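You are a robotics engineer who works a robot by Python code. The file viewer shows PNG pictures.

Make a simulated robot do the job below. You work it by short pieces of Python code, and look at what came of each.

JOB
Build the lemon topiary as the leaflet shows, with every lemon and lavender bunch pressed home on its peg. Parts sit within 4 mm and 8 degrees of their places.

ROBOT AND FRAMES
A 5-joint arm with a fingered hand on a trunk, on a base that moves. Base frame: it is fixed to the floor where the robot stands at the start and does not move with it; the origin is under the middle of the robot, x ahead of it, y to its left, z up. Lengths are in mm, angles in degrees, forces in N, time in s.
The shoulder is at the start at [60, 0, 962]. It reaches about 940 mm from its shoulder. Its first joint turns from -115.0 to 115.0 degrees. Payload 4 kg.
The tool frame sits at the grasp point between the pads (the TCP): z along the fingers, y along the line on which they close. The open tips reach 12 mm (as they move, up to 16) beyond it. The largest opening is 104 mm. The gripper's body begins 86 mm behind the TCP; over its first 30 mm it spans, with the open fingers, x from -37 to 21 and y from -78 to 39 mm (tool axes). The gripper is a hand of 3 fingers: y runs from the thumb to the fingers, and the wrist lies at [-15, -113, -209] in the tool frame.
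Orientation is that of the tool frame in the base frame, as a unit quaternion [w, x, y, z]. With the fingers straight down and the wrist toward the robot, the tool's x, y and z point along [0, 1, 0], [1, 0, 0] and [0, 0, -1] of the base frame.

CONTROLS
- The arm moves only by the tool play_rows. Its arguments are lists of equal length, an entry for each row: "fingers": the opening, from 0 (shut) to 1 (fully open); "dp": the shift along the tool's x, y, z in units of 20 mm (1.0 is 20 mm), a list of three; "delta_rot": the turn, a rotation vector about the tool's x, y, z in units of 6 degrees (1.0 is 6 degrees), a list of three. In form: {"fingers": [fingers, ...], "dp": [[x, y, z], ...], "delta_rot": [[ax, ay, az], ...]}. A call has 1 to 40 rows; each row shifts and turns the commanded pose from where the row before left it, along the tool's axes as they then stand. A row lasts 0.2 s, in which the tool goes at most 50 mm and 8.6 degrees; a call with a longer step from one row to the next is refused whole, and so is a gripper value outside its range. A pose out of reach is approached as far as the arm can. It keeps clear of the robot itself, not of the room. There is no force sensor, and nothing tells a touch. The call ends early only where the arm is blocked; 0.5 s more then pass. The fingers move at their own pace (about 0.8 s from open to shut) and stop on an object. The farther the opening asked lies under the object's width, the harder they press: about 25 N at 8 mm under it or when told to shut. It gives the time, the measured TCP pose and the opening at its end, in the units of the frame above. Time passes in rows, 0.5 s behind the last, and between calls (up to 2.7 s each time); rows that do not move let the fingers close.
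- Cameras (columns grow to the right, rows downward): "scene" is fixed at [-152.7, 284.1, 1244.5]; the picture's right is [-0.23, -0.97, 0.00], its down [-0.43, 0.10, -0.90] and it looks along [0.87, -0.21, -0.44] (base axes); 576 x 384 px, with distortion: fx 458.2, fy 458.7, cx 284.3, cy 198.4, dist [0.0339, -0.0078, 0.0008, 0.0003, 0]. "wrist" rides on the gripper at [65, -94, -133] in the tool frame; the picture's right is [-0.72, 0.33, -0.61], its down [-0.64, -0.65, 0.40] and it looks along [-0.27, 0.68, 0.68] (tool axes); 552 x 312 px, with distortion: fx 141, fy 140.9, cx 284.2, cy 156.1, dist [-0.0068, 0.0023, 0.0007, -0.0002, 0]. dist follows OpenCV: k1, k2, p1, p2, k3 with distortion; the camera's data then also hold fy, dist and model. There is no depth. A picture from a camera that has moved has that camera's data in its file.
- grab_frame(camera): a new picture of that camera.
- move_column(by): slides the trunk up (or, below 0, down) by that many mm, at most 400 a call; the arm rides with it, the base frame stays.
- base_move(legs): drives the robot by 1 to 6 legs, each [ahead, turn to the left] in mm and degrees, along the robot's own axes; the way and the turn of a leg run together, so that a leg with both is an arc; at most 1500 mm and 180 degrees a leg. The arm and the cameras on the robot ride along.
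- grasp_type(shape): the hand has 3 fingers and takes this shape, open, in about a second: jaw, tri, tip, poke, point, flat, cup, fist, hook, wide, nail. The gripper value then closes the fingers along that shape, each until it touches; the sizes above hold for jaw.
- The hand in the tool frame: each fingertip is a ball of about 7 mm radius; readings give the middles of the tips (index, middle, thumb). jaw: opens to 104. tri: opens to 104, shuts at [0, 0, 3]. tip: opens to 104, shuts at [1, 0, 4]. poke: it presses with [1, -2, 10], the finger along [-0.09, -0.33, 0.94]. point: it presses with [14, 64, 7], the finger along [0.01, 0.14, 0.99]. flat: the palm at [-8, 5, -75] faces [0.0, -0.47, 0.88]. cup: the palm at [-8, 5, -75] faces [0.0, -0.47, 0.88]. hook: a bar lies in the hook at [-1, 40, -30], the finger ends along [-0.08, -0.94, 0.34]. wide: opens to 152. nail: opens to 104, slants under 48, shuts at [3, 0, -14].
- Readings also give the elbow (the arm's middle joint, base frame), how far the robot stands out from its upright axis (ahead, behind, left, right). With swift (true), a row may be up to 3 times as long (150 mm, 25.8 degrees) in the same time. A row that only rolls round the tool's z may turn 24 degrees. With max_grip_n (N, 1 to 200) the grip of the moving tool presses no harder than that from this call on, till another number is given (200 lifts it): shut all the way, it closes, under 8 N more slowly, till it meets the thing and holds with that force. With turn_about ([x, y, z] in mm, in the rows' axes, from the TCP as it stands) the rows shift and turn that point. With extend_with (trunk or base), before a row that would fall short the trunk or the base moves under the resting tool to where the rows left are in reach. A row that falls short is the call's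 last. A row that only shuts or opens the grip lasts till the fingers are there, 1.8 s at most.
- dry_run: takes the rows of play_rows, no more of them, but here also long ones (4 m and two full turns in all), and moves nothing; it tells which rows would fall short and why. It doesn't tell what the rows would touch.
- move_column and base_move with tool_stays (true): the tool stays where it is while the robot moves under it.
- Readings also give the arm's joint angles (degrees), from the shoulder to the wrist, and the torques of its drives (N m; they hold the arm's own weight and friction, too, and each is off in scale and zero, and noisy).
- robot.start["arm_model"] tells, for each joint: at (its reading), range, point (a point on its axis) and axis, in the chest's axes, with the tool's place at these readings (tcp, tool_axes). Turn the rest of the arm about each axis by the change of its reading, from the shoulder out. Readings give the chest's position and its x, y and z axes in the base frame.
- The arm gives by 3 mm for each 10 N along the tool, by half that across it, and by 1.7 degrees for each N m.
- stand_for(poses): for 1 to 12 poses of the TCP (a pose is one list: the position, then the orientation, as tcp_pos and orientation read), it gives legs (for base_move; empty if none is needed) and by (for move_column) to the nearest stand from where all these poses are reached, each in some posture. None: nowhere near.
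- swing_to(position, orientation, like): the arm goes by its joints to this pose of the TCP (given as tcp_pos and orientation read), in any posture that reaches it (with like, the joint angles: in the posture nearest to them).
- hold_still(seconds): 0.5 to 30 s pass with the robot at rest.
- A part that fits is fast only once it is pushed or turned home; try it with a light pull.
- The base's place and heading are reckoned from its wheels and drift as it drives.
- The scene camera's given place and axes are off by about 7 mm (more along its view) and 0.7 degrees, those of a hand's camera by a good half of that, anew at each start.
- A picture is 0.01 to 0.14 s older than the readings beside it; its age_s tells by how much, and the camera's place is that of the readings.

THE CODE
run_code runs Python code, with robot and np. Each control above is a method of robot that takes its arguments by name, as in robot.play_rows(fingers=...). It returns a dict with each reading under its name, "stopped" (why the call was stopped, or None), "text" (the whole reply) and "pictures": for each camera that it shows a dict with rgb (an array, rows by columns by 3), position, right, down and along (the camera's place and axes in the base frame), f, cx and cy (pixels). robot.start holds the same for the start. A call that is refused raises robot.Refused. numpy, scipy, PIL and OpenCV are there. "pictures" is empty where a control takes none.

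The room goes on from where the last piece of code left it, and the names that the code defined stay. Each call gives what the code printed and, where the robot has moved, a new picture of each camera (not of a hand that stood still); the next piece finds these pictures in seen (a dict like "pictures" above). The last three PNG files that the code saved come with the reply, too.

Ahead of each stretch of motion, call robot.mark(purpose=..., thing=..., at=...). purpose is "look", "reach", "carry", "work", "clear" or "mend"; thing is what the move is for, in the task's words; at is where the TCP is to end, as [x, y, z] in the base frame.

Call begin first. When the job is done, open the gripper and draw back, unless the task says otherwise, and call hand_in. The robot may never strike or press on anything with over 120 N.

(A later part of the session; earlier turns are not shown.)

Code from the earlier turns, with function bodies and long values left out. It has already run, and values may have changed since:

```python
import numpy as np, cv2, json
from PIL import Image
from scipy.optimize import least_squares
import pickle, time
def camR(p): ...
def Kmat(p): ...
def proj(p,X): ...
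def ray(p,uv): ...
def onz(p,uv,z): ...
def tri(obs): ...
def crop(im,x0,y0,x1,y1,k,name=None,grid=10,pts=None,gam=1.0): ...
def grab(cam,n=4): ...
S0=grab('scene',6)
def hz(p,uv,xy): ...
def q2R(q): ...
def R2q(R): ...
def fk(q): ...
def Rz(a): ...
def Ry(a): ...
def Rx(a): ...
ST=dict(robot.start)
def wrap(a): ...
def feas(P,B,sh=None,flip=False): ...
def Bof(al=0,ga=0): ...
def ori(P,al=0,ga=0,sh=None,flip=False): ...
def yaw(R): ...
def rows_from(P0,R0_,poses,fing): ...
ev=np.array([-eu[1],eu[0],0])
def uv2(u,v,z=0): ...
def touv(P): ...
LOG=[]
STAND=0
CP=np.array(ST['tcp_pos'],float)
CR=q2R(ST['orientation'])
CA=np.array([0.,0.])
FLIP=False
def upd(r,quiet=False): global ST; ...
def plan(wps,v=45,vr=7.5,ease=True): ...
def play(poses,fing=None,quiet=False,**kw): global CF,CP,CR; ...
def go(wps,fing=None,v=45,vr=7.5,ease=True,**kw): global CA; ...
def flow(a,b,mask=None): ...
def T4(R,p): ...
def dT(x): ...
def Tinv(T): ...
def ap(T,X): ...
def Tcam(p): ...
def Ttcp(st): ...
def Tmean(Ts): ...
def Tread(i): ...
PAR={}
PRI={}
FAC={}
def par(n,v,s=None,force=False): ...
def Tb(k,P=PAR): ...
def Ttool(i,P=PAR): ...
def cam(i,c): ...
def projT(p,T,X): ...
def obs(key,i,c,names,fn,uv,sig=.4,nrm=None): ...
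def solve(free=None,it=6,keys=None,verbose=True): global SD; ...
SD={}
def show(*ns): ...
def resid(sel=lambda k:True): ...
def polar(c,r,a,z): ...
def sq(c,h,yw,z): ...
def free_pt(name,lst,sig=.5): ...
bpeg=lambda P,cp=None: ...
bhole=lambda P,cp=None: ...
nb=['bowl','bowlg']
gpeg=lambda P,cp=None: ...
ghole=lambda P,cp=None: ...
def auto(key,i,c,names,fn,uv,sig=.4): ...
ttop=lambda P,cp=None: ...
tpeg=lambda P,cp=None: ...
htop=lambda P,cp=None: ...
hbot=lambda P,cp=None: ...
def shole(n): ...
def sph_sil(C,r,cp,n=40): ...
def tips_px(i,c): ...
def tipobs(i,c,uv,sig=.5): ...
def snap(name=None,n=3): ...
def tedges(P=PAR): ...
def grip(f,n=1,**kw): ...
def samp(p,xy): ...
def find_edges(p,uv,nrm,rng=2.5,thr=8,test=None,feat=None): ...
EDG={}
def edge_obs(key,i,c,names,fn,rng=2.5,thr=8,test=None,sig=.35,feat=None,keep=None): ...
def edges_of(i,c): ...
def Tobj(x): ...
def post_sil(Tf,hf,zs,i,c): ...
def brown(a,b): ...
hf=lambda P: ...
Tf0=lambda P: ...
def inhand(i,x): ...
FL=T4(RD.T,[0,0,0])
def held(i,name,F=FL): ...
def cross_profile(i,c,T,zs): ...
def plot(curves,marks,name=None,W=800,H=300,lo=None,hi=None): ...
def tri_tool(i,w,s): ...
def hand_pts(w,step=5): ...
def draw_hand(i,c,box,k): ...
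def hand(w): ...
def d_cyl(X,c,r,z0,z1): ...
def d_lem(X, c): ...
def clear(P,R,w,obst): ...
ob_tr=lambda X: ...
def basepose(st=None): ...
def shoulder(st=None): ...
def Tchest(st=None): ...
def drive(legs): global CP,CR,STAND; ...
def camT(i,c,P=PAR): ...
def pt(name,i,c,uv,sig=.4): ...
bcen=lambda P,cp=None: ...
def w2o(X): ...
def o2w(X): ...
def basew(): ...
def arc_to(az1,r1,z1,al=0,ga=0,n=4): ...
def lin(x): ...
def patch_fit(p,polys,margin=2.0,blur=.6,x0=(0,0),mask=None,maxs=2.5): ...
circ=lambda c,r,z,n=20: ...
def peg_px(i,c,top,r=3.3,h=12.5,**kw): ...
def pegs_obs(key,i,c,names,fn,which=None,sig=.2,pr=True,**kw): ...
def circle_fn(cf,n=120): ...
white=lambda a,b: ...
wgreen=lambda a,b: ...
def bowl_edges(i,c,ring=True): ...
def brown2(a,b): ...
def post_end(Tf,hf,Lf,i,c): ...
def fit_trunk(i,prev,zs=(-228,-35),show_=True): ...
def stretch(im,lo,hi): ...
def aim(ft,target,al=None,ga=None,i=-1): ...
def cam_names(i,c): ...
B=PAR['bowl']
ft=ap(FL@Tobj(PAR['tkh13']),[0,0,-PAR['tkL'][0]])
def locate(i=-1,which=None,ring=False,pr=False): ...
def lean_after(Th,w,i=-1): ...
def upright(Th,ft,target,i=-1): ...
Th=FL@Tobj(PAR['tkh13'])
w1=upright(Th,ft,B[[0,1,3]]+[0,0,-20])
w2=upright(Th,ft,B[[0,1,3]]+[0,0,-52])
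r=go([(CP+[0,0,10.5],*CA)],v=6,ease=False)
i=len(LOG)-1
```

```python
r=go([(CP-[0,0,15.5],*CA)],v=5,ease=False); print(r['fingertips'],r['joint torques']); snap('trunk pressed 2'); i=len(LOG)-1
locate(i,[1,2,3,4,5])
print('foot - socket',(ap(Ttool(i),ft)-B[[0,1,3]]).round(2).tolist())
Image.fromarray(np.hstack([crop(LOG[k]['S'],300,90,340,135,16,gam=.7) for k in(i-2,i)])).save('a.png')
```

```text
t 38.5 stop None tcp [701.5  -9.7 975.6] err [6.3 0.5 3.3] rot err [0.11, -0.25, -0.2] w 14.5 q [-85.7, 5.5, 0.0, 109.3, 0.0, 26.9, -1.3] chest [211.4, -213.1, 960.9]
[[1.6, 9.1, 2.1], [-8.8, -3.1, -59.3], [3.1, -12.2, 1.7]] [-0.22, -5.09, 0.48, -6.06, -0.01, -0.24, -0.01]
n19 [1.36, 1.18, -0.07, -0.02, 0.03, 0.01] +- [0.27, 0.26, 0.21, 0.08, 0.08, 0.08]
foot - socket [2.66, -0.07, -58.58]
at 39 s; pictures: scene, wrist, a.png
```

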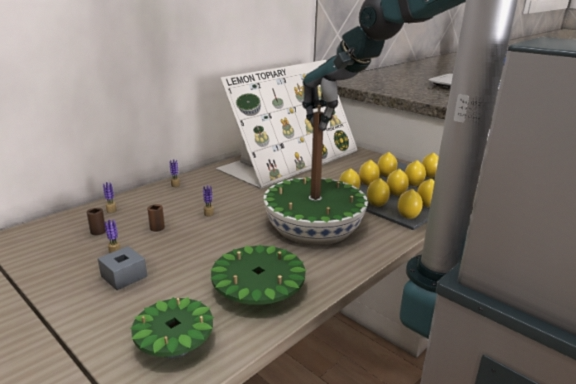

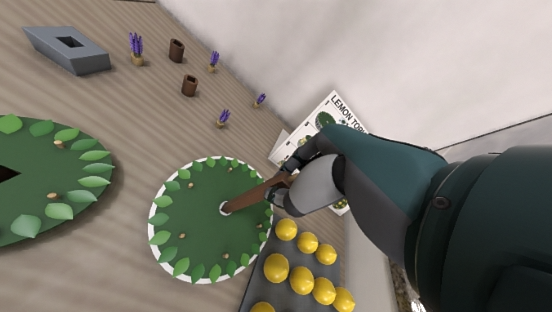

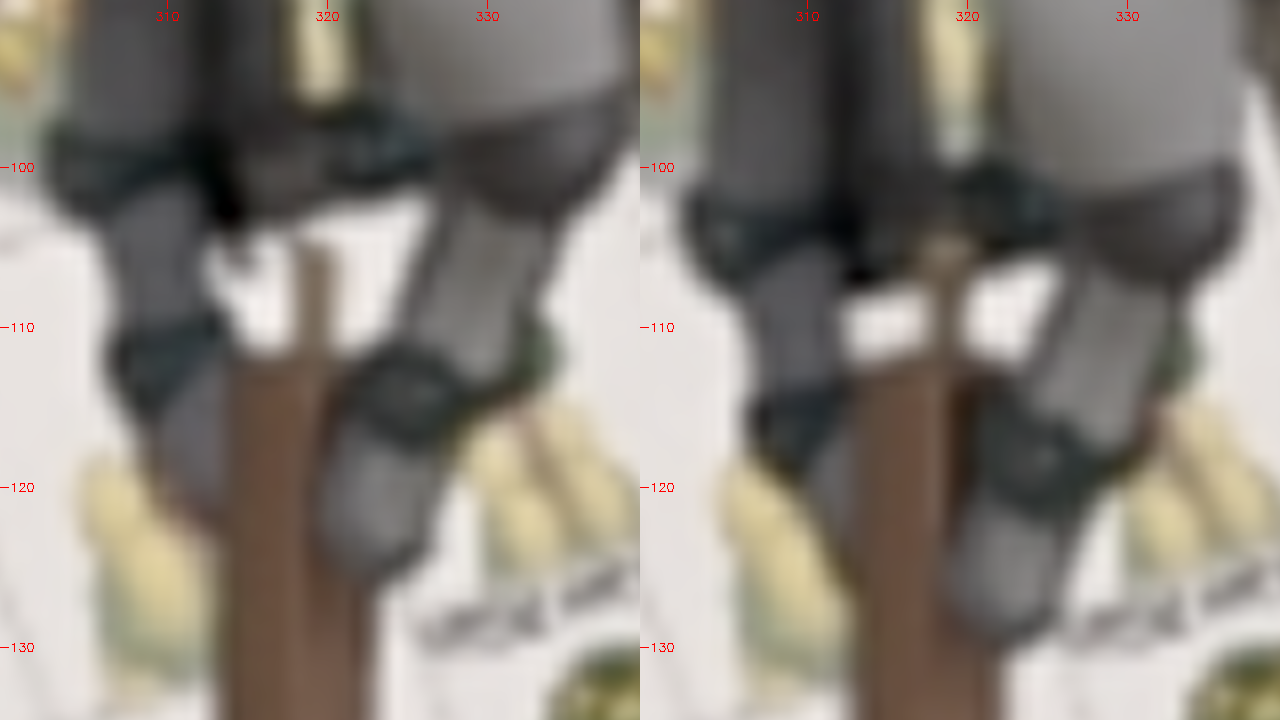

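```python
robot.mark(purpose='clear',thing='trunk',at=[float(x) for x in CP+[0,-30,85]])
P0=CP.copy(); CA[:]=CA
poses=[(P0+[0,0,3],CR.copy()),(P0+[0,0,3],CR.copy())]
CPs=CP.copy(); CP=P0+[0,0,3]; p2,A=plan([(P0+[0,0,45],0,0),(P0+[5,-45,75],0,0)],v=28); CP=CPs
r=play(poses+p2,[.2,.38]+[.45]*len(p2)); CA=A.copy()
r=robot.grasp_type(shape='jaw'); upd(r); CF=1.0
snap('trunk set'); i=len(LOG)-1
p=cam(i,'W'); crop(p,120,120,400,312,6,'a.png',pts=proj(p,bpeg(PAR)))
```

```text
t 41.2 stop None tcp [ 704.7  -52.9 1045.5] err [ 4.5  2.3 -1.8] rot err [0.32, -0.35, -0.25] w 46.4 q [-81.0, 0.4, 0.0, 103.2, 0.0, 39.0, 0.2] chest [211.8, -212.9, 961.0]
t 42.1 stop None tcp [ 705.   -53.1 1045.3] err [ 4.8  2.1 -2. ] rot err [0.13, -0.22, -0.15] w 95.8 q [-81.0, 0.5, 0.0, 103.2, 0.0, 39.0, 0.1] chest [211.9, -212.9, 961.0]
at 44 s; pictures: scene, wrist, a.png
```

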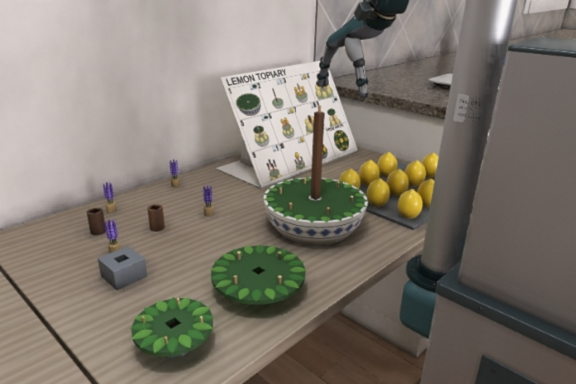

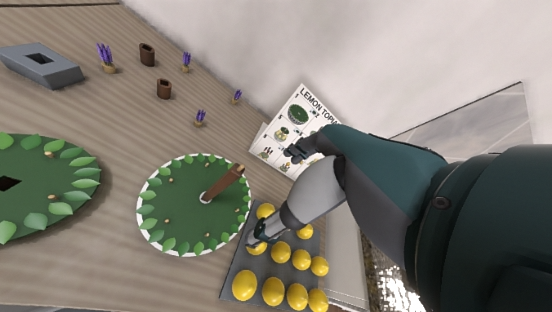

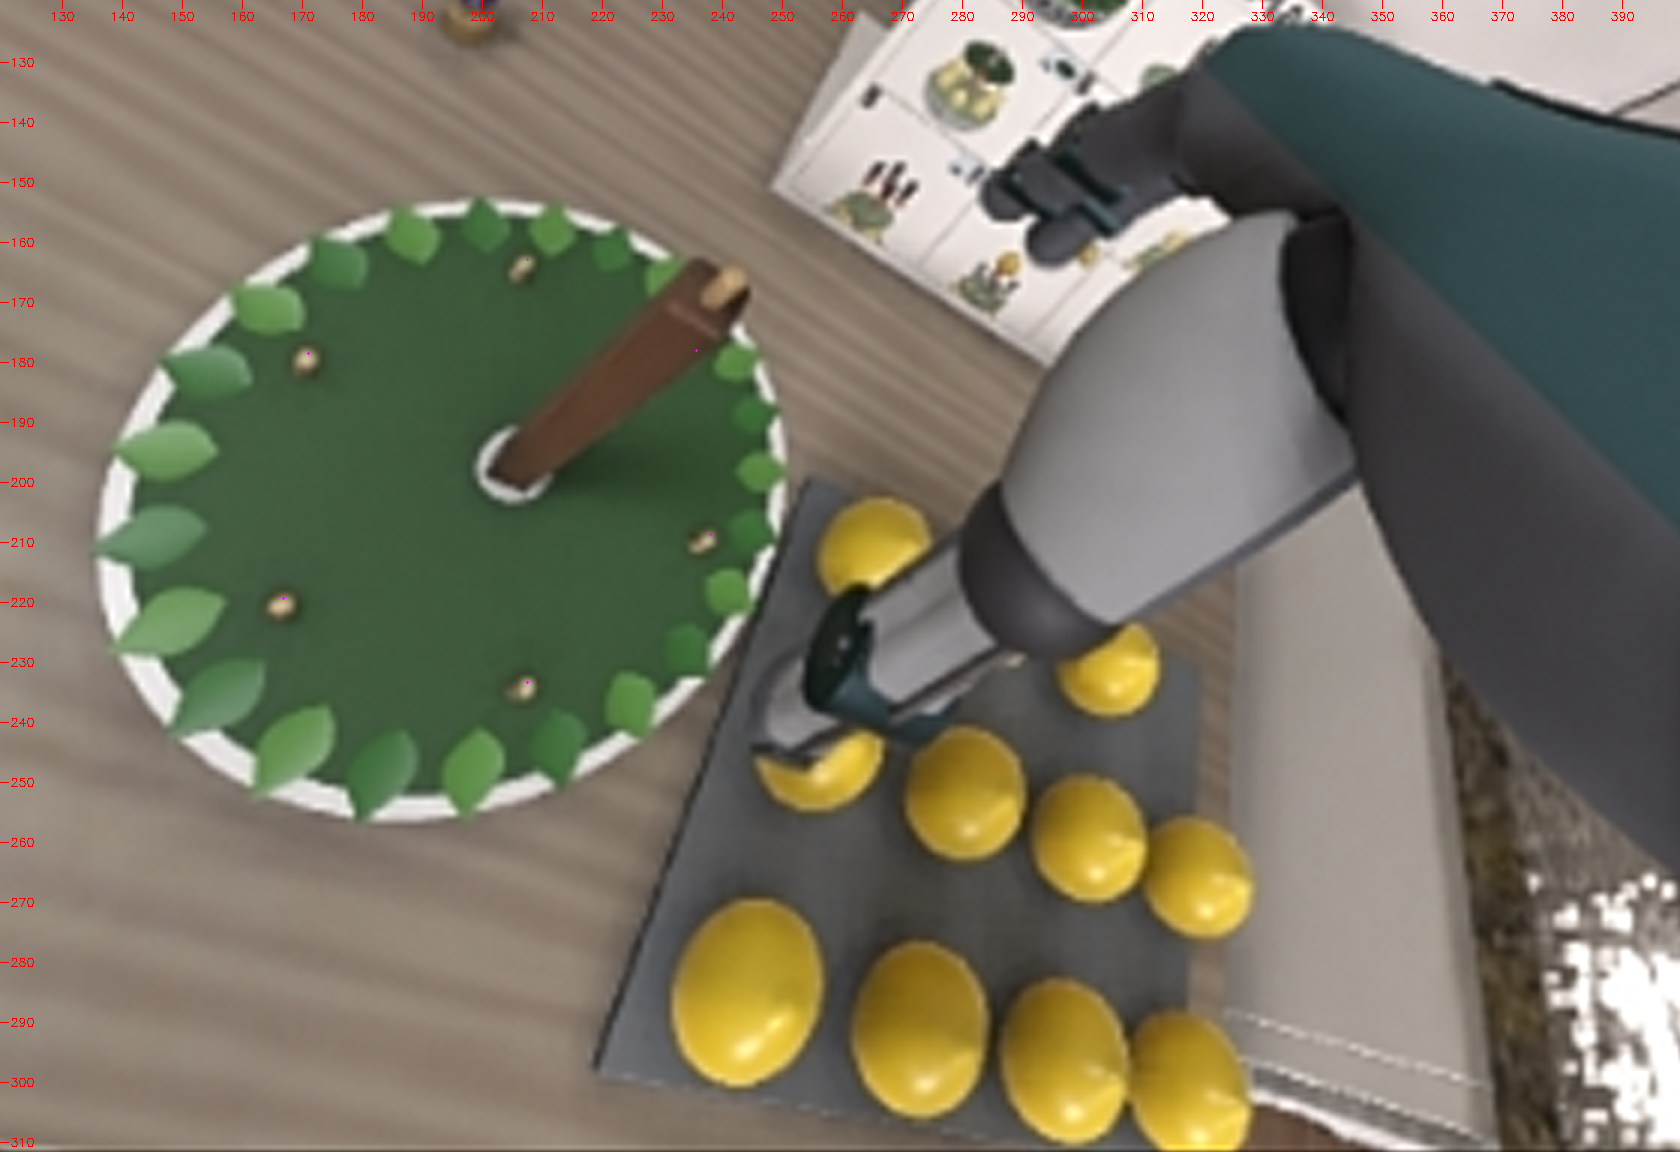

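```python
locate(20,[1,2,3,4,5],True)
par('lg',[25.5,33]); par('lz',[778]); par('legg',[0,0,0])
def lem_fn(Tf,n=48,tip=.86):
    t=np.arange(n)*2*np.pi/n
    def fn(P,cp):
        T=Tf(P); S=P['lg'][[0,0,1]]; c=((cp-T[:3,3])@T[:3,:3])/S; L=np.linalg.norm(c); d=c/L
        a=np.cross(d,[0,0,1.]); a/=np.linalg.norm(a); b=np.cross(d,a); rr=np.sqrt(1-1/L**2)
        U=d/L+rr*(np.outer(np.cos(t),a)+np.outer(np.sin(t),b)); D=-np.outer(np.sin(t),a)+np.outer(np.cos(t),b)
        N=U/S; N/=np.linalg.norm(N,axis=1)[:,None]; s=U[:,2:3]; e=P['legg']
        X=U*S+N*(e[0]*s*(1-s*s)+e[1]*s*s*(1-s*s))
        fn.s=s[:,0]
        return ap(T,X),(D*S)@T[:3,:3].T,np.tile(T[:3,3],(n,1))
    return fn
yel=lambda c:(c[...,0]+c[...,1])/2-c[...,2]
isyel=lambda a:yel(a)>45 and a[0]>a[1]>a[2]*1.6
ytest=lambda a,b:isyel(a) and yel(b)<45
def lem_obs(key,i,c,names,Tf,rng=2.5,keep=None,test=ytest,sig=.35):
    fn=lem_fn(Tf); p=cam(i,c); fn(PAR,p['position']); s=fn.s.copy()
    tp=proj(p,ap(Tf(PAR),[[0,0,38]]))[0]; r=np.linalg.norm(proj(p,ap(Tf(PAR),[[0,0,0]]))-proj(p,Tf(PAR)[:3,3]+p['right']*26))
    def kp(uv,X):
        k=(s<.86)&(s>-.9)&(np.linalg.norm(uv-tp,axis=1)>.35*r)
        return k if keep is None else k&keep(uv,X)
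    return edge_obs(key,i,c,names+['lg','legg'],fn,rng=rng,test=test,feat=yel,keep=kp,sig=sig)
def Tlem(j): return lambda P:T4(np.eye(3),[P['L%d'%j][0],P['L%d'%j][1],P['lz'][0]])
for j in range(11): par('L%d'%j,PAR['lt%d'%j][:2],force=True)
def not_hand(i):
    p=cam(i,'W'); H=hand_pts(LOG[i]['st']['grip_width']); X=ap(Ttool(i),H[:,:3]); z=(X-p['position'])@p['along']; m=z>45; uv=proj(p,X[m]); r=H[m,3]/z[m]*p['f']+2
    return lambda u,X:(np.linalg.norm(u[:,None]-uv[None],axis=2)-r).min(1)>0
for it in range(3):
    for i,c in((0,'S'),(0,'W'),(12,'W'),(20,'W')):
        kp=not_hand(i) if c=='W' else None
        n=[lem_obs('lem%d'%j,i,c,['L%d'%j,'lz'],Tlem(j),keep=kp,rng=3 if it==0 else 1.5) for j in range(11)]
    solve(['lg','lz','legg']+['L%d'%j for j in range(11)],it=4)
solve(it=3); show('lg','lz','legg','wc','sc','bowl','zt','sl1'); 
for j in range(11): print(j,touv(PAR['L%d'%j]),PAR['L%d'%j],SD['L%d'%j],PAR['lt%d'%j])
resid(lambda k:k[0] in('lem0','lem3','lem7','lem9'))
crop(S0,330,140,485,230,10,'a.png',pts=edges_of(0,'S'))
```

```text
n20 [0.67, 1.29, -0.46, -0.09, 0.03, 0.01] +- [0.37, 0.36, 0.27, 0.08, 0.08, 0.08]
solved 28 params, rms 0.7 n 1380
solved 28 params, rms 0.64 n 1388
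solved 28 params, rms 0.64 n 1390
solved 290 params, rms 0.55 n 3700
lg [26.16, 30.79] +- [0.06, 0.39]
lz [778.16] +- [1.48]
legg [-0.94, 1.95, 0.0] +- [0.33, 0.67, 1000.0]
wc [4.85, -2.46, 3.25, -0.42, 0.28, 0.0] +- [0.93, 0.76, 1.05, 0.07, 0.07, 0.07]
sc [1.67, 6.08, 1.82, 0.16, 0.59, -0.65] +- [1.26, 1.65, 1.1, 0.07, 0.08, 0.05]
bowl [700.17, -2.36, 31.8, 808.79] +- [0.89, 0.59, 0.1, 1.43]
zt [737.91] +- [1.68]
sl1 [634.43, -211.23, 742.05] +- [1.42, 0.95, 2.06]
0 [ 625.6 -555.8] [ 826.3 -132.6] [1.1 0.7] [ 825.9 -132.6  814.5]
1 [ 624.8 -641. ] [ 871.4 -204.9] [1.2 0.8] [ 869.9 -204.7  815.1]
2 [ 624.  -726.3] [ 916.5 -277.3] [1.4 0.9] [ 915.3 -276.5  815.8]
3 [ 540.7 -554.9] [ 754.2 -177.5] [1.1 0.7] [ 752.4 -177.5  814.4]
4 [ 539.9 -640. ] [ 799.3 -249.7] [1.2 0.8] [ 798.5 -249.9  814.2]
5 [ 538.9 -725.5] [ 844.3 -322.4] [1.3 0.9] [ 842.1 -320.9  815.5]
6 [ 537.9 -810.5] [ 889.1 -394.5] [1.4 1. ] [ 883.9 -391.9  816. ]
7 [ 455.5 -554. ] [ 681.8 -222.5] [1.  0.7] [ 680.8 -222.3  815.2]
8 [ 454.6 -639.1] [ 726.8 -294.7] [1.1 0.7] [ 726.5 -295.4  813.8]
9 [ 453.6 -724.4] [ 771.8 -367.3] [1.2 0.9] [ 768.6 -365.7  815.5]
10 [ 452.5 -809.4] [ 816.5 -439.5] [1.4 1. ] [ 811.1 -434.7  817.1]
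('lem0', 0, 'S') 13 rms 0.15 max 0.26
('lem3', 0, 'S') 25 rms 0.29 max 0.59
('lem7', 0, 'S') 25 rms 0.29 max 0.72
('lem9', 0, 'S') 11 rms 0.27 max 0.55
('lem0', 0, 'W') 45 rms 0.09 max 0.25
('lem3', 0, 'W') 46 rms 0.17 max 0.42
('lem7', 0, 'W') 48 rms 0.13 max 0.25
('lem9', 0, 'W') 43 rms 0.09 max 0.18
('lem0', 12, 'W') 44 rms 0.09 max 0.21
('lem3', 12, 'W') 45 rms 0.11 max 0.21
('lem7', 12, 'W') 38 rms 0.17 max 0.42
('lem9', 12, 'W') 19 rms 0.17 max 0.56
('lem0', 20, 'W') 25 rms 0.06 max 0.18
('lem3', 20, 'W') 18 rms 0.12 max 0.34
('lem7', 20, 'W') 47 rms 0.12 max 0.26
('lem9', 20, 'W') 34 rms 0.15 max 0.29
at 44 s; pictures: a.png
```

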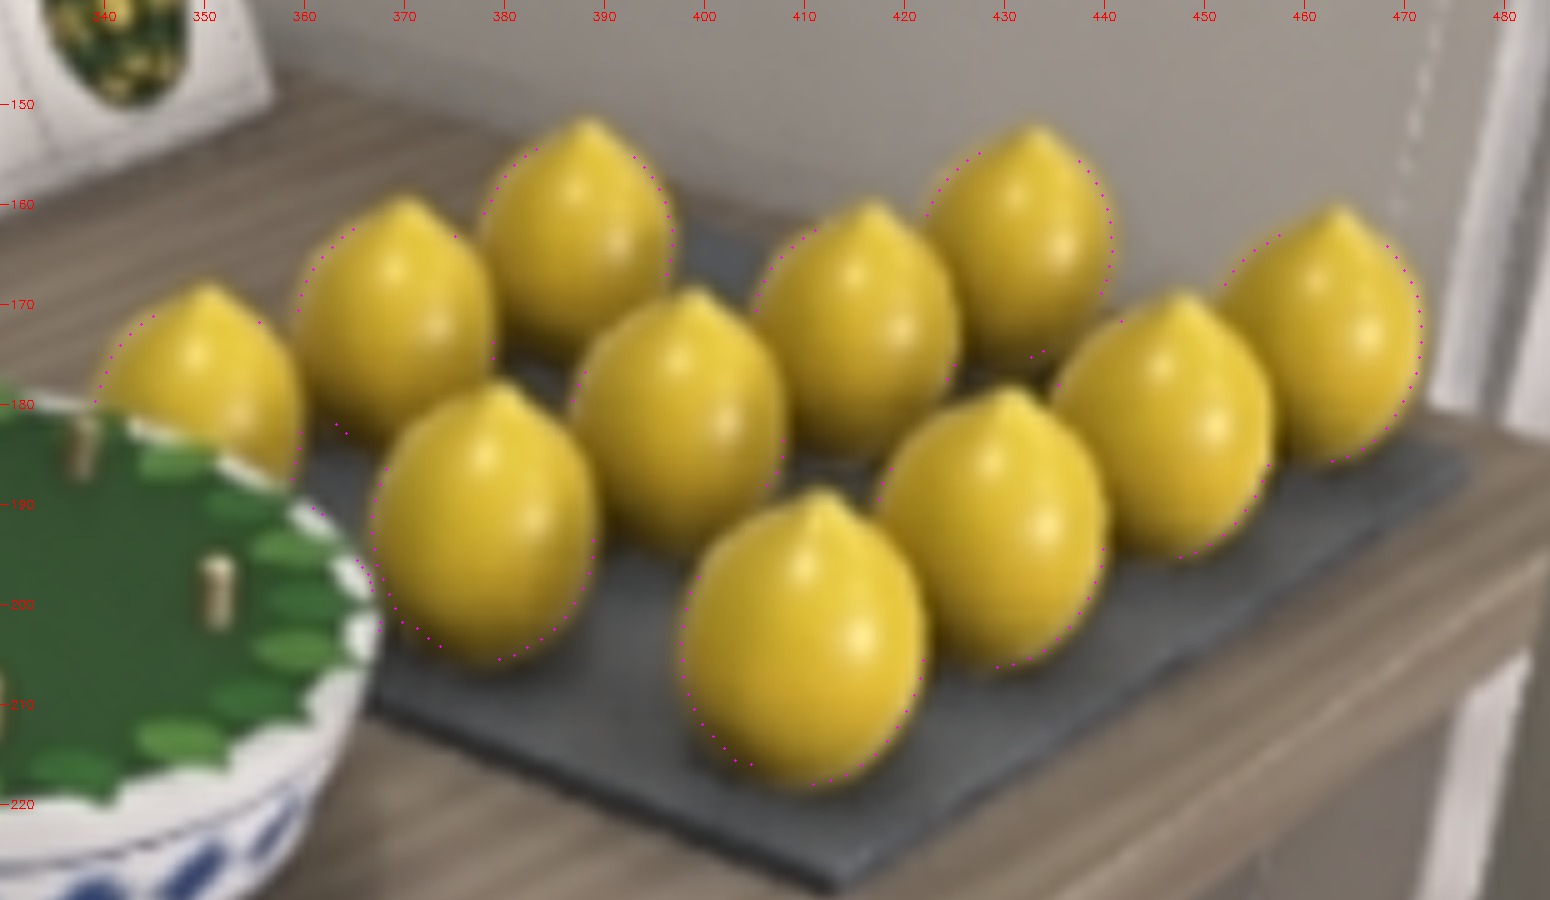

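```python
def line_uz(o1,o2):
    A=[];b=[]
    for p,uv in(o1,o2):
        for d in ray(p,uv):
            n=np.cross(d,e32); n/=np.linalg.norm(n); A.append([n@ev,n[2]]); b.append(n@p['position'])
    return np.linalg.lstsq(np.array(A),np.array(b),rcond=None)[0]
TH=31.9; eu=np.array([np.cos(np.radians(TH)),np.sin(np.radians(TH)),0]); ev=np.array([-eu[1],eu[0],0]); e32=eu
print('counter bottom edge v,z',line_uz((cam(0,'S'),[(345,99),(480,126)]),(cam(20,'W'),[(357.5,228),(365,290)])))
print('counter top edge v,z',line_uz((cam(0,'S'),[(345,87.5),(480,116)]),(cam(0,'W'),[(225,0),(296,118)])))
print('table end',[touv(x) for x in onz(cam(20,'W'),[(323.5,285),(325.5,220)],738)])
print('cab front corner',touv(tri([(cam(0,'S'),np.array((484,129))),(cam(0,'W'),np.array((288,118)))])[0]))
for j in range(11): print(j,touv(PAR['L%d'%j]),end=' ')
print(touv(PAR['bowl']),[ (touv(PAR[k]),PAR[k][2].round()) for k in('lf1','lf2','lf3','lf5')])
crop(cam(0,'W'),200,0,330,170,6,'a.png'); crop(cam(0,'S'),330,60,510,200,6,'b.png')
```

```text
counter bottom edge v,z [-885.4  885.3]
counter top edge v,z [-905.   911.4]
table end [array([ 500.6, -880.4]), array([ 728.6, -883.9])]
cab front corner [ 466.3 -909. ]
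0 [ 631.4 -549.2] 1 [ 631.5 -634.4] 2 [ 631.6 -719.7] 3 [ 546.5 -549.2] 4 [ 546.6 -634.4] 5 [ 546.5 -719.9] 6 [ 546.3 -804.8] 7 [ 461.3 -549.2] 8 [ 461.3 -634.3] 9 [ 461.2 -719.7] 10 [ 460.9 -804.6] [ 593.2 -372. ] [(array([ 970. , -423.2]), np.float64(1004.0)), (array([ 971.1, -848.4]), np.float64(1003.0)), (array([ 819.8, -422. ]), np.float64(743.0)), (array([ 817.6, -842.7]), np.float64(744.0))]
at 44 s; pictures: a.png, b.png
```

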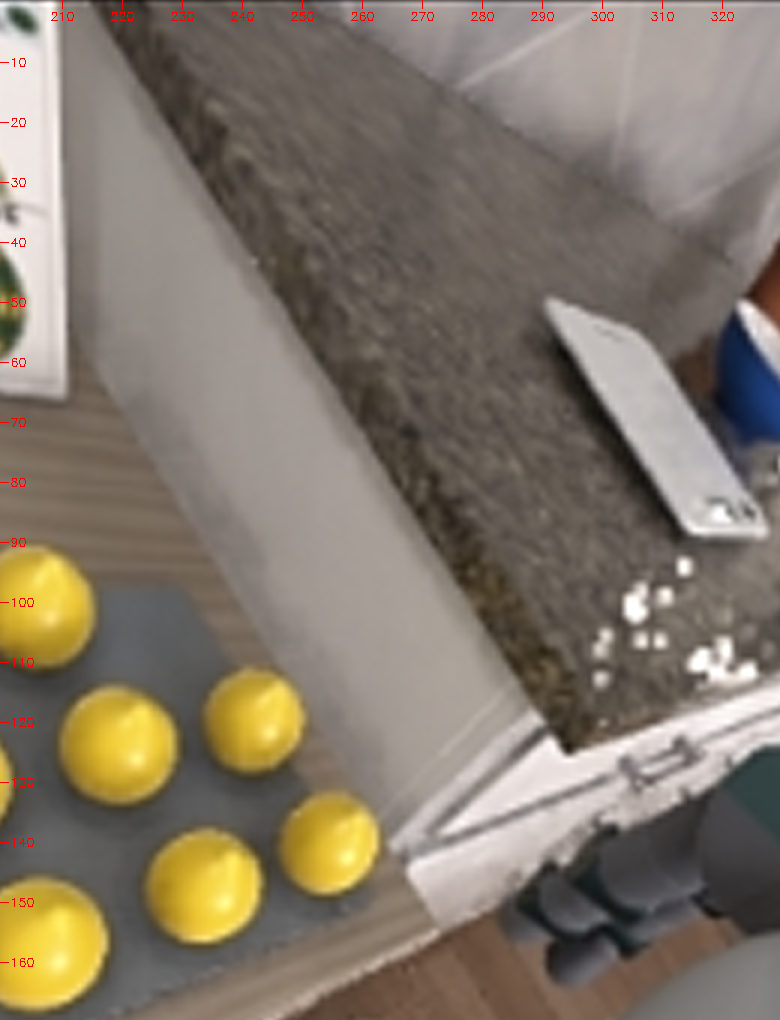

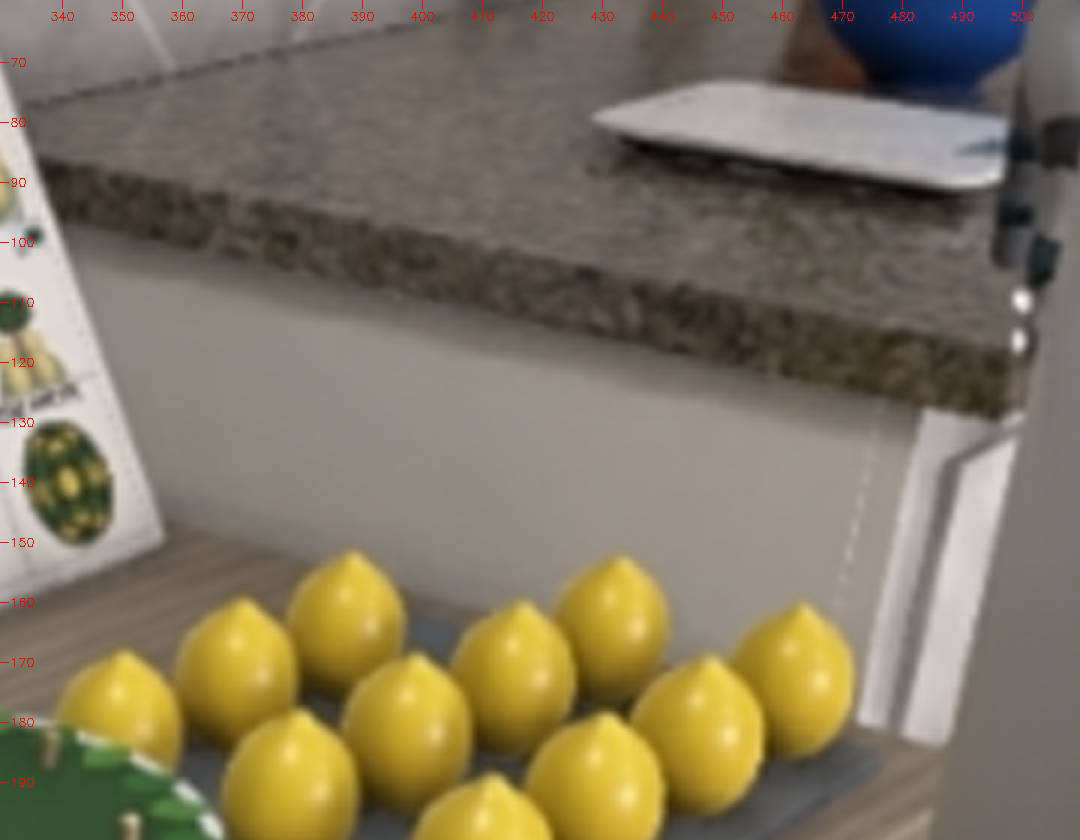

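```python
def sync():
    global CP
    r=robot.dry_run(fingers=[CF],dp=[[0,0,0]],delta_rot=[[0,0,0]]); F=np.array(r['fingertips at the last pose, as now bent (base frame)'])
    P=(F-np.array(ST['fingertips'])@CR.T).mean(0); print('sync',P-CP); CP=P
sync()
SLATE=set(range(11)); PLACED=[]; EXTRA={}
def obstacles(skip=None):
    B=PAR['bowl']; O={}
    O['trunk']=lambda X:d_cyl(X,B,10,800,B[3]+199)
    O['bowl']=lambda X:d_cyl(X,B,112,730,B[3]+1)
    O['table']=lambda X:np.maximum(X[:,2]-PAR['zt'][0],395-X@eu)
    O['counter']=lambda X:np.maximum(np.maximum(X@ev+883,X[:,2]-925),430-X@eu)
    O['leaflet']=lambda X:np.maximum(np.maximum((818-X@eu)*.865+(X[:,2]-743)*.5,X@ev+420),X[:,2]-1005)
    O['wall']=lambda X:1050-X@eu
    L=[np.r_[PAR['L%d'%j],PAR['lz'][0]] for j in SLATE if j!=skip]
    if L: O['slate']=lambda X:np.min([d_lem(X,c) for c in L],0)
    if PLACED: O['placed']=lambda X:np.min([d_lem(X,c) for c in PLACED],0)
    O.update(EXTRA); return O
def check(poses,w,skip=None,load=None,omit=()):
    O=obstacles(skip); M=Tb(STAND); res={}; ws=[w]*len(poses) if np.isscalar(w) else w; prev=None
    for (P,R),w_ in zip(poses,ws):
        H=hand_pts(w_,8)
        for t in ((.5,1) if prev is not None else (1,)):
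            Pm=P if t==1 else (P+prev)/2; X=ap(M,H[:,:3]@R.T+Pm)
            for k,o in O.items():
                if k in omit: continue
                res[k]=min(res.get(k,1e9),(o(X)-H[:,3]).min())
                if load is not None: res['*'+k]=min(res.get('*'+k,1e9),(o(ap(M,load[:,:3]@R.T+Pm))-load[:,3]).min())
        prev=P
    return {k:round(float(v)) for k,v in res.items() if v<60}
def lem_grasp(j,al,ga,dz=5.):
    c=w2o(np.r_[PAR['L%d'%j],PAR['lz'][0]]); R=ori(c,al,ga); return c+[0,0,dz-3.5]-R@[-1.5,-.3,3.5]
j=3; G=lem_grasp(j,0,0); print(G,PAR['lz'])
wps=[((G[0]-15,G[1]+30,G[2]+170),0,0),(G+[0,0,45],0,0)]
poses,_=plan(wps); print(check(poses,70,j), check([(G,ori(G))],70,j))
robot.mark(purpose='reach',thing='lemon 1',at=G.tolist())
r=go(wps,fing=.68); snap('above lemon'); i=len(LOG)-1
def locate_slate(i=-1):
    i=i%len(LOG); kp=not_hand(i)
    for it in range(3):
        n=[lem_obs('lem%d'%j,i,'W',['L%d'%j,'lz'],Tlem(j),keep=kp,rng=3 if it==0 else 1.5) for j in SLATE]; a=bowl_edges(i,'W',False); solve(['n%d'%i],verbose=False)
    print(n,a); show('n%d'%i)
locate_slate(); print('lemon in tool',ap(Tinv(Ttool(i)),np.r_[PAR['L%d'%j],PAR['lz'][0]]))
crop(LOG[i]['W'],150,90,400,300,6,'a.png',pts=edges_of(i,'W'))
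```

```text
sync [6.7 1.2 0.3]
[ 754.7 -183.4  783.2] [778.2]
{'trunk': 51, 'slate': 27} {'bowl': 56, 'table': 33, 'slate': 11}
t 48.6 stop None tcp [ 753.3 -181.8  830.5] err [-1.4  1.6  2.3] rot err [0.25, -0.07, -0.06] w 69.5 q [-65.6, 16.9, 0.0, 120.5, 0.0, 5.7, 0.4] chest [211.9, -212.9, 961.0]
[43, 7, 0, 34, 0, 9, 10, 45, 37, 28, 16] (46, 0)
n21 [0.06, -0.77, 0.55, -0.14, 0.08, 0.13] +- [0.07, 0.09, 0.09, 0.07, 0.03, 0.02]
lemon in tool [-3.4  1.1 52.8]
at 49 s; pictures: scene, wrist, a.png
```

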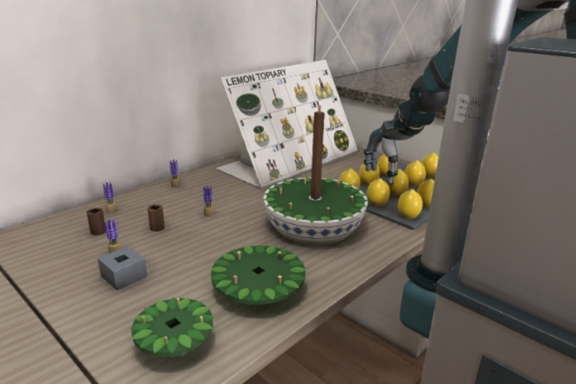

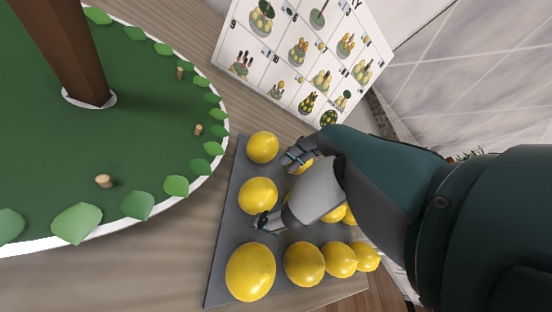

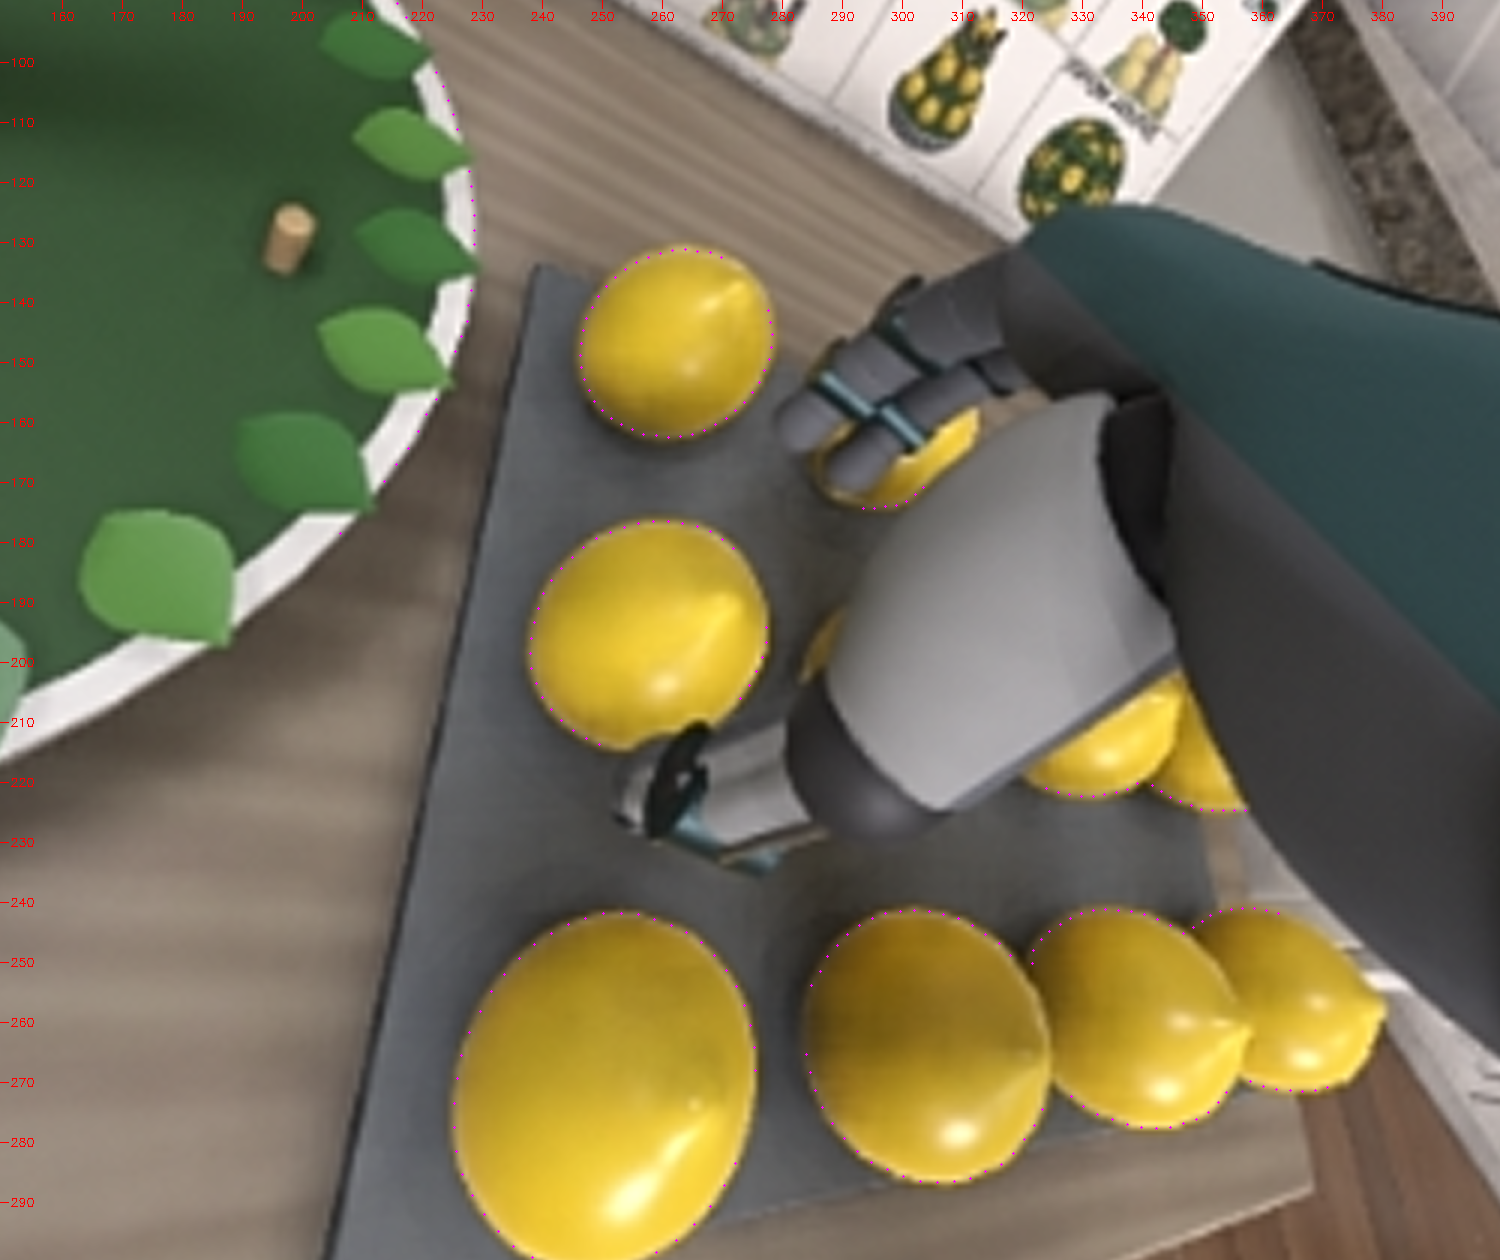

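```python
FT0=np.array([-1.5,-.3,5.])
w=aim(FT0,np.r_[PAR['L%d'%j],PAR['lz'][0]]+[0,0,1]); poses,A=plan([(w[0]+[0,0,22],0,0),w],v=22)
r=play(poses+[poses[-1]]*2,[.66]*(len(poses)-1)+[.6,.5,.4]); print(r['fingertips'],r['joint torques'])
snap('lemon gripped'); i=len(LOG)-1; SLATE.discard(j); locate_slate()
def hand_mask(i):   # tighter outline of the hand for a held thing
    p=cam(i,'W'); H=hand_pts(LOG[i]['st']['grip_width']); H=H[H[:,1]<0]; X=ap(Ttool(i),H[:,:3]); z=(X-p['position'])@p['along']; m=z>45; uv=proj(p,X[m]); r=H[m,3]/z[m]*p['f']+1
    return lambda u,X:(np.linalg.norm(u[:,None]-uv[None],axis=2)-r).min(1)>0
def Theld(i,n,Rl): return lambda P:Ttool(i,P)@T4(Rl,P[n][:3])
print('lemon before, in tool',ap(Tinv(Ttool(i)),np.r_[PAR['L%d'%j],PAR['lz'][0]]))
crop(LOG[i]['W'],220,130,330,240,10,'a.png',gam=.8); crop(LOG[i]['S'],350,150,410,220,12,'b.png',gam=.8)
```

```text
t 50.8 stop None tcp [ 755.8 -184.2  782.5] err [-0.6  0.5  1.1] rot err [0.08, 0.09, 0.02] w 44.1 q [-65.4, 23.5, 0.0, 121.0, 0.0, -1.4, 0.2] chest [211.9, -212.9, 961.0]
[[6.1, 30.0, 3.6], [-10.9, 30.5, 3.0], [-0.1, -27.8, 2.3]] [-0.2, -9.33, 0.52, -7.23, 0.0, -1.2, 0.04]
[33, 0, 0, 5, 9, 0, 32, 33, 16, 0] (35, 0)
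n22 [0.73, -0.27, 0.88, -0.26, 0.17, -0.04] +- [0.07, 0.07, 0.1, 0.07, 0.04, 0.03]
lemon before, in tool [-0.8 -2.3  3.6]
at 51 s; pictures: scene, wrist, a.png, b.png
```

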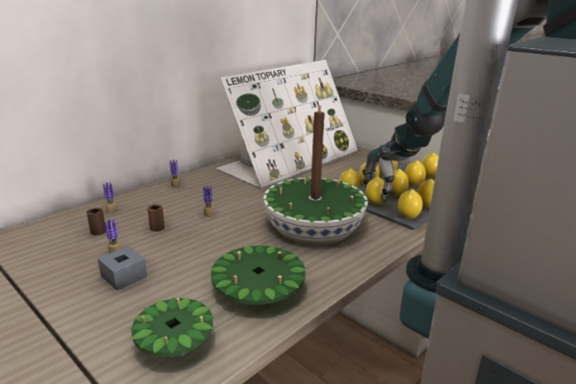

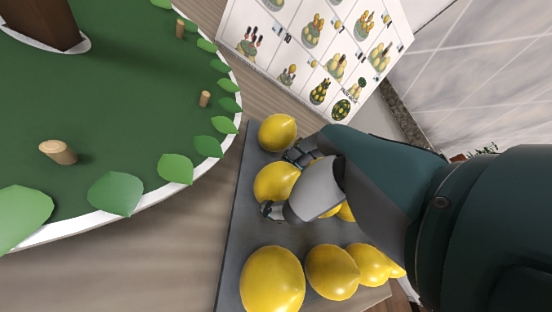

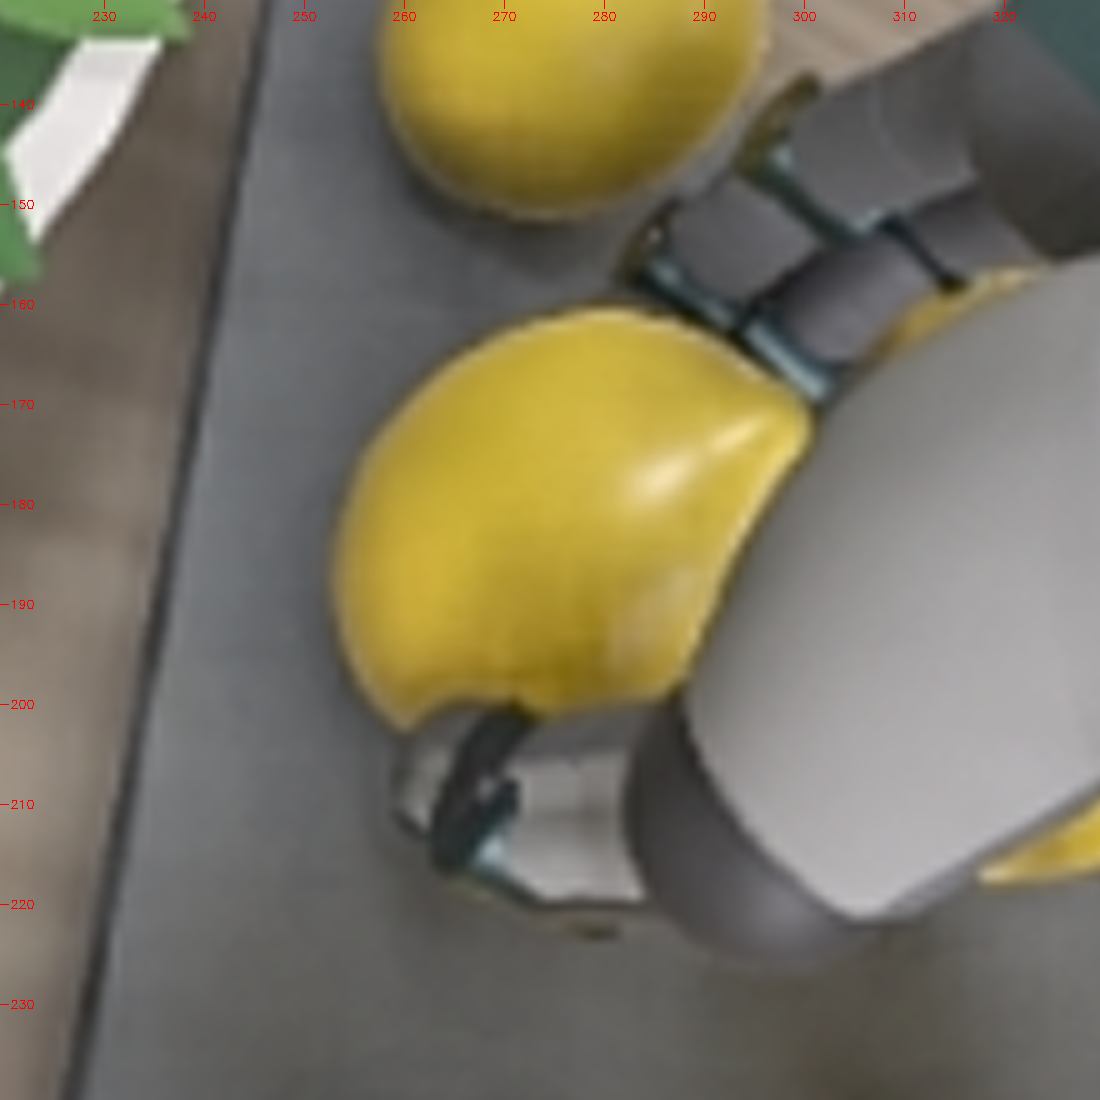

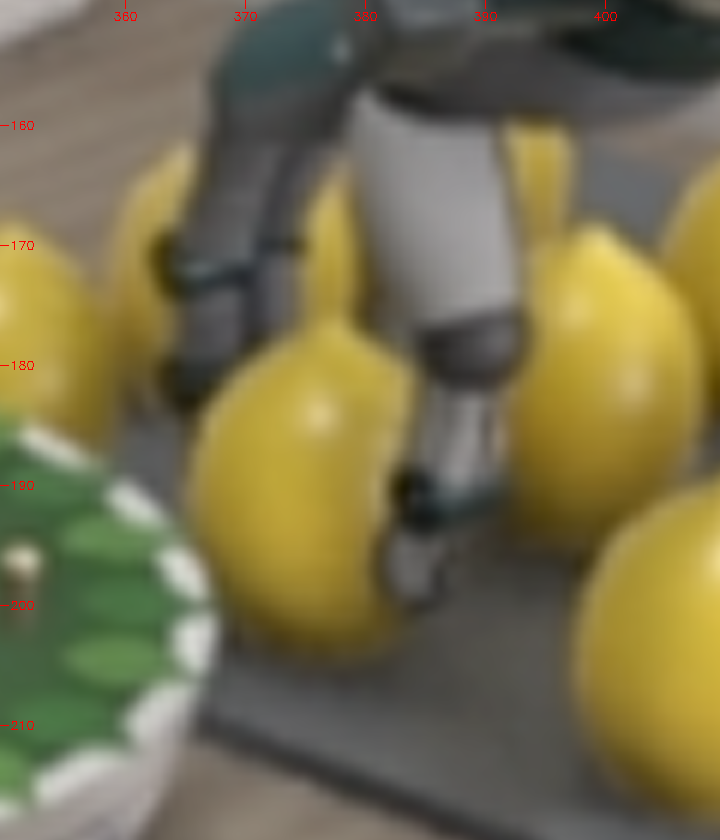

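```python
from scipy.interpolate import CubicSpline
KN=np.array([-90,-70,-50,-30,-10,10,30,45,58,68,76,82,86.5,90.])
def ellR(l): l=np.radians(l); return 1/np.sqrt(np.cos(l)**2/26.1**2+np.sin(l)**2/32**2)
R0p=ellR(KN)+np.interp(KN,[58,68,76,82,86.5,90],[0,.5,2,3.8,5,5.4]); par('lp',R0p,[4,3,2,2,2,2,2,2,2,2,3,3,3,3],force=True)
LG=np.linspace(-90,90,361); BM=np.stack([CubicSpline(KN,np.eye(len(KN))[k],bc_type='clamped')(LG) for k in range(len(KN))],1); BD=np.gradient(BM,np.radians(LG),axis=0)
SS=np.linspace(-36,36,37)
def lem_sd(P,T,cp,D):
    """least signed distance (mm) of rays D from cp to the lemon at T; also latitude there"""
    o=(cp-T[:3,3])@T[:3,:3]; d=D@T[:3,:3]; t0=-(d@o); X=o+d[:,None]*(t0[:,None]+SS)[...,None]
    r=np.linalg.norm(X,axis=2); lat=np.degrees(np.arcsin(X[...,2]/r)); Rp=BM@P['lp']; Cp=1/np.sqrt(1+((BD@P['lp'])/Rp)**2)
    f=(r-np.interp(lat,LG,Rp))*np.interp(lat,LG,Cp); k=np.clip(f.argmin(1),1,len(SS)-2); n=np.arange(len(f)); a,b,c=f[n,k-1],f[n,k],f[n,k+1]
    den=np.maximum(a-2*b+c,1e-6); s=np.clip(.5*(a-c)/den,-1,1); return b-.25*(a-c)*s,lat[n,k],t0
def lem_outline(p,T,n=72):
    c=proj(p,T[:3,3])[0]; a=np.arange(n)*2*np.pi/n; e=np.c_[np.cos(a),np.sin(a)]; lo=np.zeros(n)+.5; hi=np.ones(n)*p['f']*150/np.linalg.norm(T[:3,3]-p['position'])
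    for k in range(14):
        m=(lo+hi)/2; f,lat,_=lem_sd(PAR,T,p['position'],ray(p,c+e*m[:,None])); lo=np.where(f<0,m,lo); hi=np.where(f<0,hi,m)
    uv=c+e*m[:,None]; t=np.roll(uv,-1,0)-np.roll(uv,1,0); nr=np.c_[t[:,1],-t[:,0]]; return uv,nr/np.linalg.norm(nr,axis=1)[:,None],lat
def lem_obs(key,i,c,names,Tf,rng=2.5,keep=None,test=None,sig=.35,n=60,minlat=-65):
    i=i%len(LOG); p=cam(i,c); T=Tf(PAR); FAC.pop((key,i,c),None); EDG.pop((key,i,c),None); q=proj(p,T[:3,3])[0]; H,W=p['rgb'].shape[:2]
    if (T[:3,3]-p['position'])@p['along']<50 or not(-10<q[0]<W+10 and -10<q[1]<H+10): return 0
    uv,nr,lat=lem_outline(p,T,n); e,ok=find_edges(LOG[i][c],uv,nr,rng,6,test or ytest,yel); ok&=lat>minlat
    if keep is not None: ok&=keep(uv,None)
    if ok.sum()<3: return 0
    e=e[ok]; Dc=ray(p,e)@camR(p).T; sc=np.linalg.norm(ray(p,e+nr[ok])-ray(p,e),axis=1); bn='eb'+c
    def f(P):
        Tc=camT(i,c,P); s,_,t0=lem_sd(P,Tf(P),Tc[:3,3],Dc@Tc[:3,:3].T); return (s/(t0*sc)-P[bn][0])/sig
    FAC[(key,i,c)]=(list(dict.fromkeys(cam_names(i,c)+names+['lp',bn])),f,sig); EDG[(key,i,c)]=e; return len(e)
par('ebW',[0],.15); par('ebS',[0],.15)
def ytest(a,b): return isyel(a) and yel(a)>60 and yel(b)<.45*yel(a)
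PRI['lz']=(PAR['lz'].copy(),np.array([1.0]))
t0=time.time()
for it in range(3):
    for i,c in((0,'S'),(0,'W'),(12,'W'),(20,'W'),(21,'W'),(22,'W')):
        kp=not_hand(i) if c=='W' else None
        n=[lem_obs('lem%d'%j,i,c,['L%d'%j,'lz'],Tlem(j),keep=kp,rng=2.5 if it==0 else 1.5) for j in range(11) if not(i==22 and j==3)]
    solve(['lp','ebW','ebS','n21','n22','n0','n12','n20'],it=3)
for i in(21,22): pegs_obs('bpeg',i,'W',nb,bpeg,[0,4,5])
solve(it=3); print(time.time()-t0); show('lp','lz','ebW','ebS','wc','sc','bowl','bowlg','zt','n21','n22'); resid(lambda k:k[1] in(21,22))
R=PAR['lp']; print(np.c_[R*np.cos(np.radians(KN)),R*np.sin(np.radians(KN))].round(1).tolist())
```

```text
solved 46 params, rms 0.51 n 2901
solved 46 params, rms 0.44 n 2893
solved 46 params, rms 0.44 n 2898
bpeg 21 W [(0, [-0.01, -0.41], np.float64(10.4)), (5, [-0.09, -0.23], np.float64(10.0))]
bpeg 22 W [(0, [-0.01, -0.92], np.float64(11.2)), (5, [-0.08, -0.42], np.float64(10.5))]
solved 313 params, rms 0.51 n 4767
15.883679389953613
lp [36.59, 32.93, 29.89, 28.32, 26.94, 26.77, 27.92, 29.26, 30.37, 32.02, 33.53, 35.83, 36.93, 36.54] +- [2.58, 0.47, 0.21, 0.12, 0.07, 0.07, 0.1, 0.16, 0.18, 0.22, 0.33, 0.3, 0.07, 1.0]
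lz [778.08] +- [0.82]
ebW [-0.26] +- [0.02]
ebS [-0.29] +- [0.03]
wc [5.15, -2.38, 3.2, -0.42, 0.32, 0.06] +- [0.68, 0.61, 0.72, 0.06, 0.06, 0.06]
sc [1.85, 7.13, 1.56, 0.23, 0.62, -0.6] +- [1.11, 1.22, 0.95, 0.06, 0.07, 0.05]
bowl [700.14, -3.06, 31.74, 808.93] +- [0.69, 0.56, 0.08, 0.85]
bowlg [78.35, 12.48, 8.83] +- [0.1, 0.19, 0.35]
zt [737.96] +- [1.21]
n21 [0.37, -0.49, 0.2, 0.02, 0.03, 0.1] +- [0.3, 0.34, 0.26, 0.07, 0.05, 0.05]
n22 [1.16, 0.17, 0.63, -0.12, 0.02, 0.06] +- [0.31, 0.35, 0.29, 0.07, 0.05, 0.05]
('rim', 21, 'W') 46 rms 0.15 max 0.39
('rim', 22, 'W') 35 rms 0.13 max 0.30
('lem0', 21, 'W') 60 rms 0.16 max 0.37
('lem1', 21, 'W') 6 rms 0.61 max 1.20
('lem3', 21, 'W') 48 rms 0.10 max 0.21
('lem5', 21, 'W') 13 rms 0.08 max 0.15
('lem6', 21, 'W') 14 rms 0.20 max 0.44
('lem7', 21, 'W') 60 rms 0.10 max 0.29
('lem8', 21, 'W') 40 rms 0.14 max 0.36
('lem9', 21, 'W') 32 rms 0.10 max 0.24
('lem10', 21, 'W') 19 rms 0.09 max 0.20
('lem0', 22, 'W') 38 rms 0.17 max 0.47
('lem4', 22, 'W') 8 rms 0.12 max 0.22
('lem5', 22, 'W') 13 rms 0.16 max 0.33
('lem7', 22, 'W') 41 rms 0.16 max 0.33
('lem8', 22, 'W') 34 rms 0.15 max 0.31
('lem9', 22, 'W') 16 rms 0.10 max 0.17
('bpeg', 21, 'W') 4 rms 0.10 max 0.17
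('bpeg', 22, 'W') 4 rms 0.20 max 0.38
[[0.0, -36.6], [11.3, -30.9], [19.2, -22.9], [24.5, -14.2], [26.5, -4.7], [26.4, 4.6], [24.2, 14.0], [20.7, 20.7], [16.1, 25.8], [12.0, 29.7], [8.1, 32.5], [5.0, 35.5], [2.3, 36.9], [0.0, 36.5]]
at 51 s; pictures: none, as the robot has not moved
```

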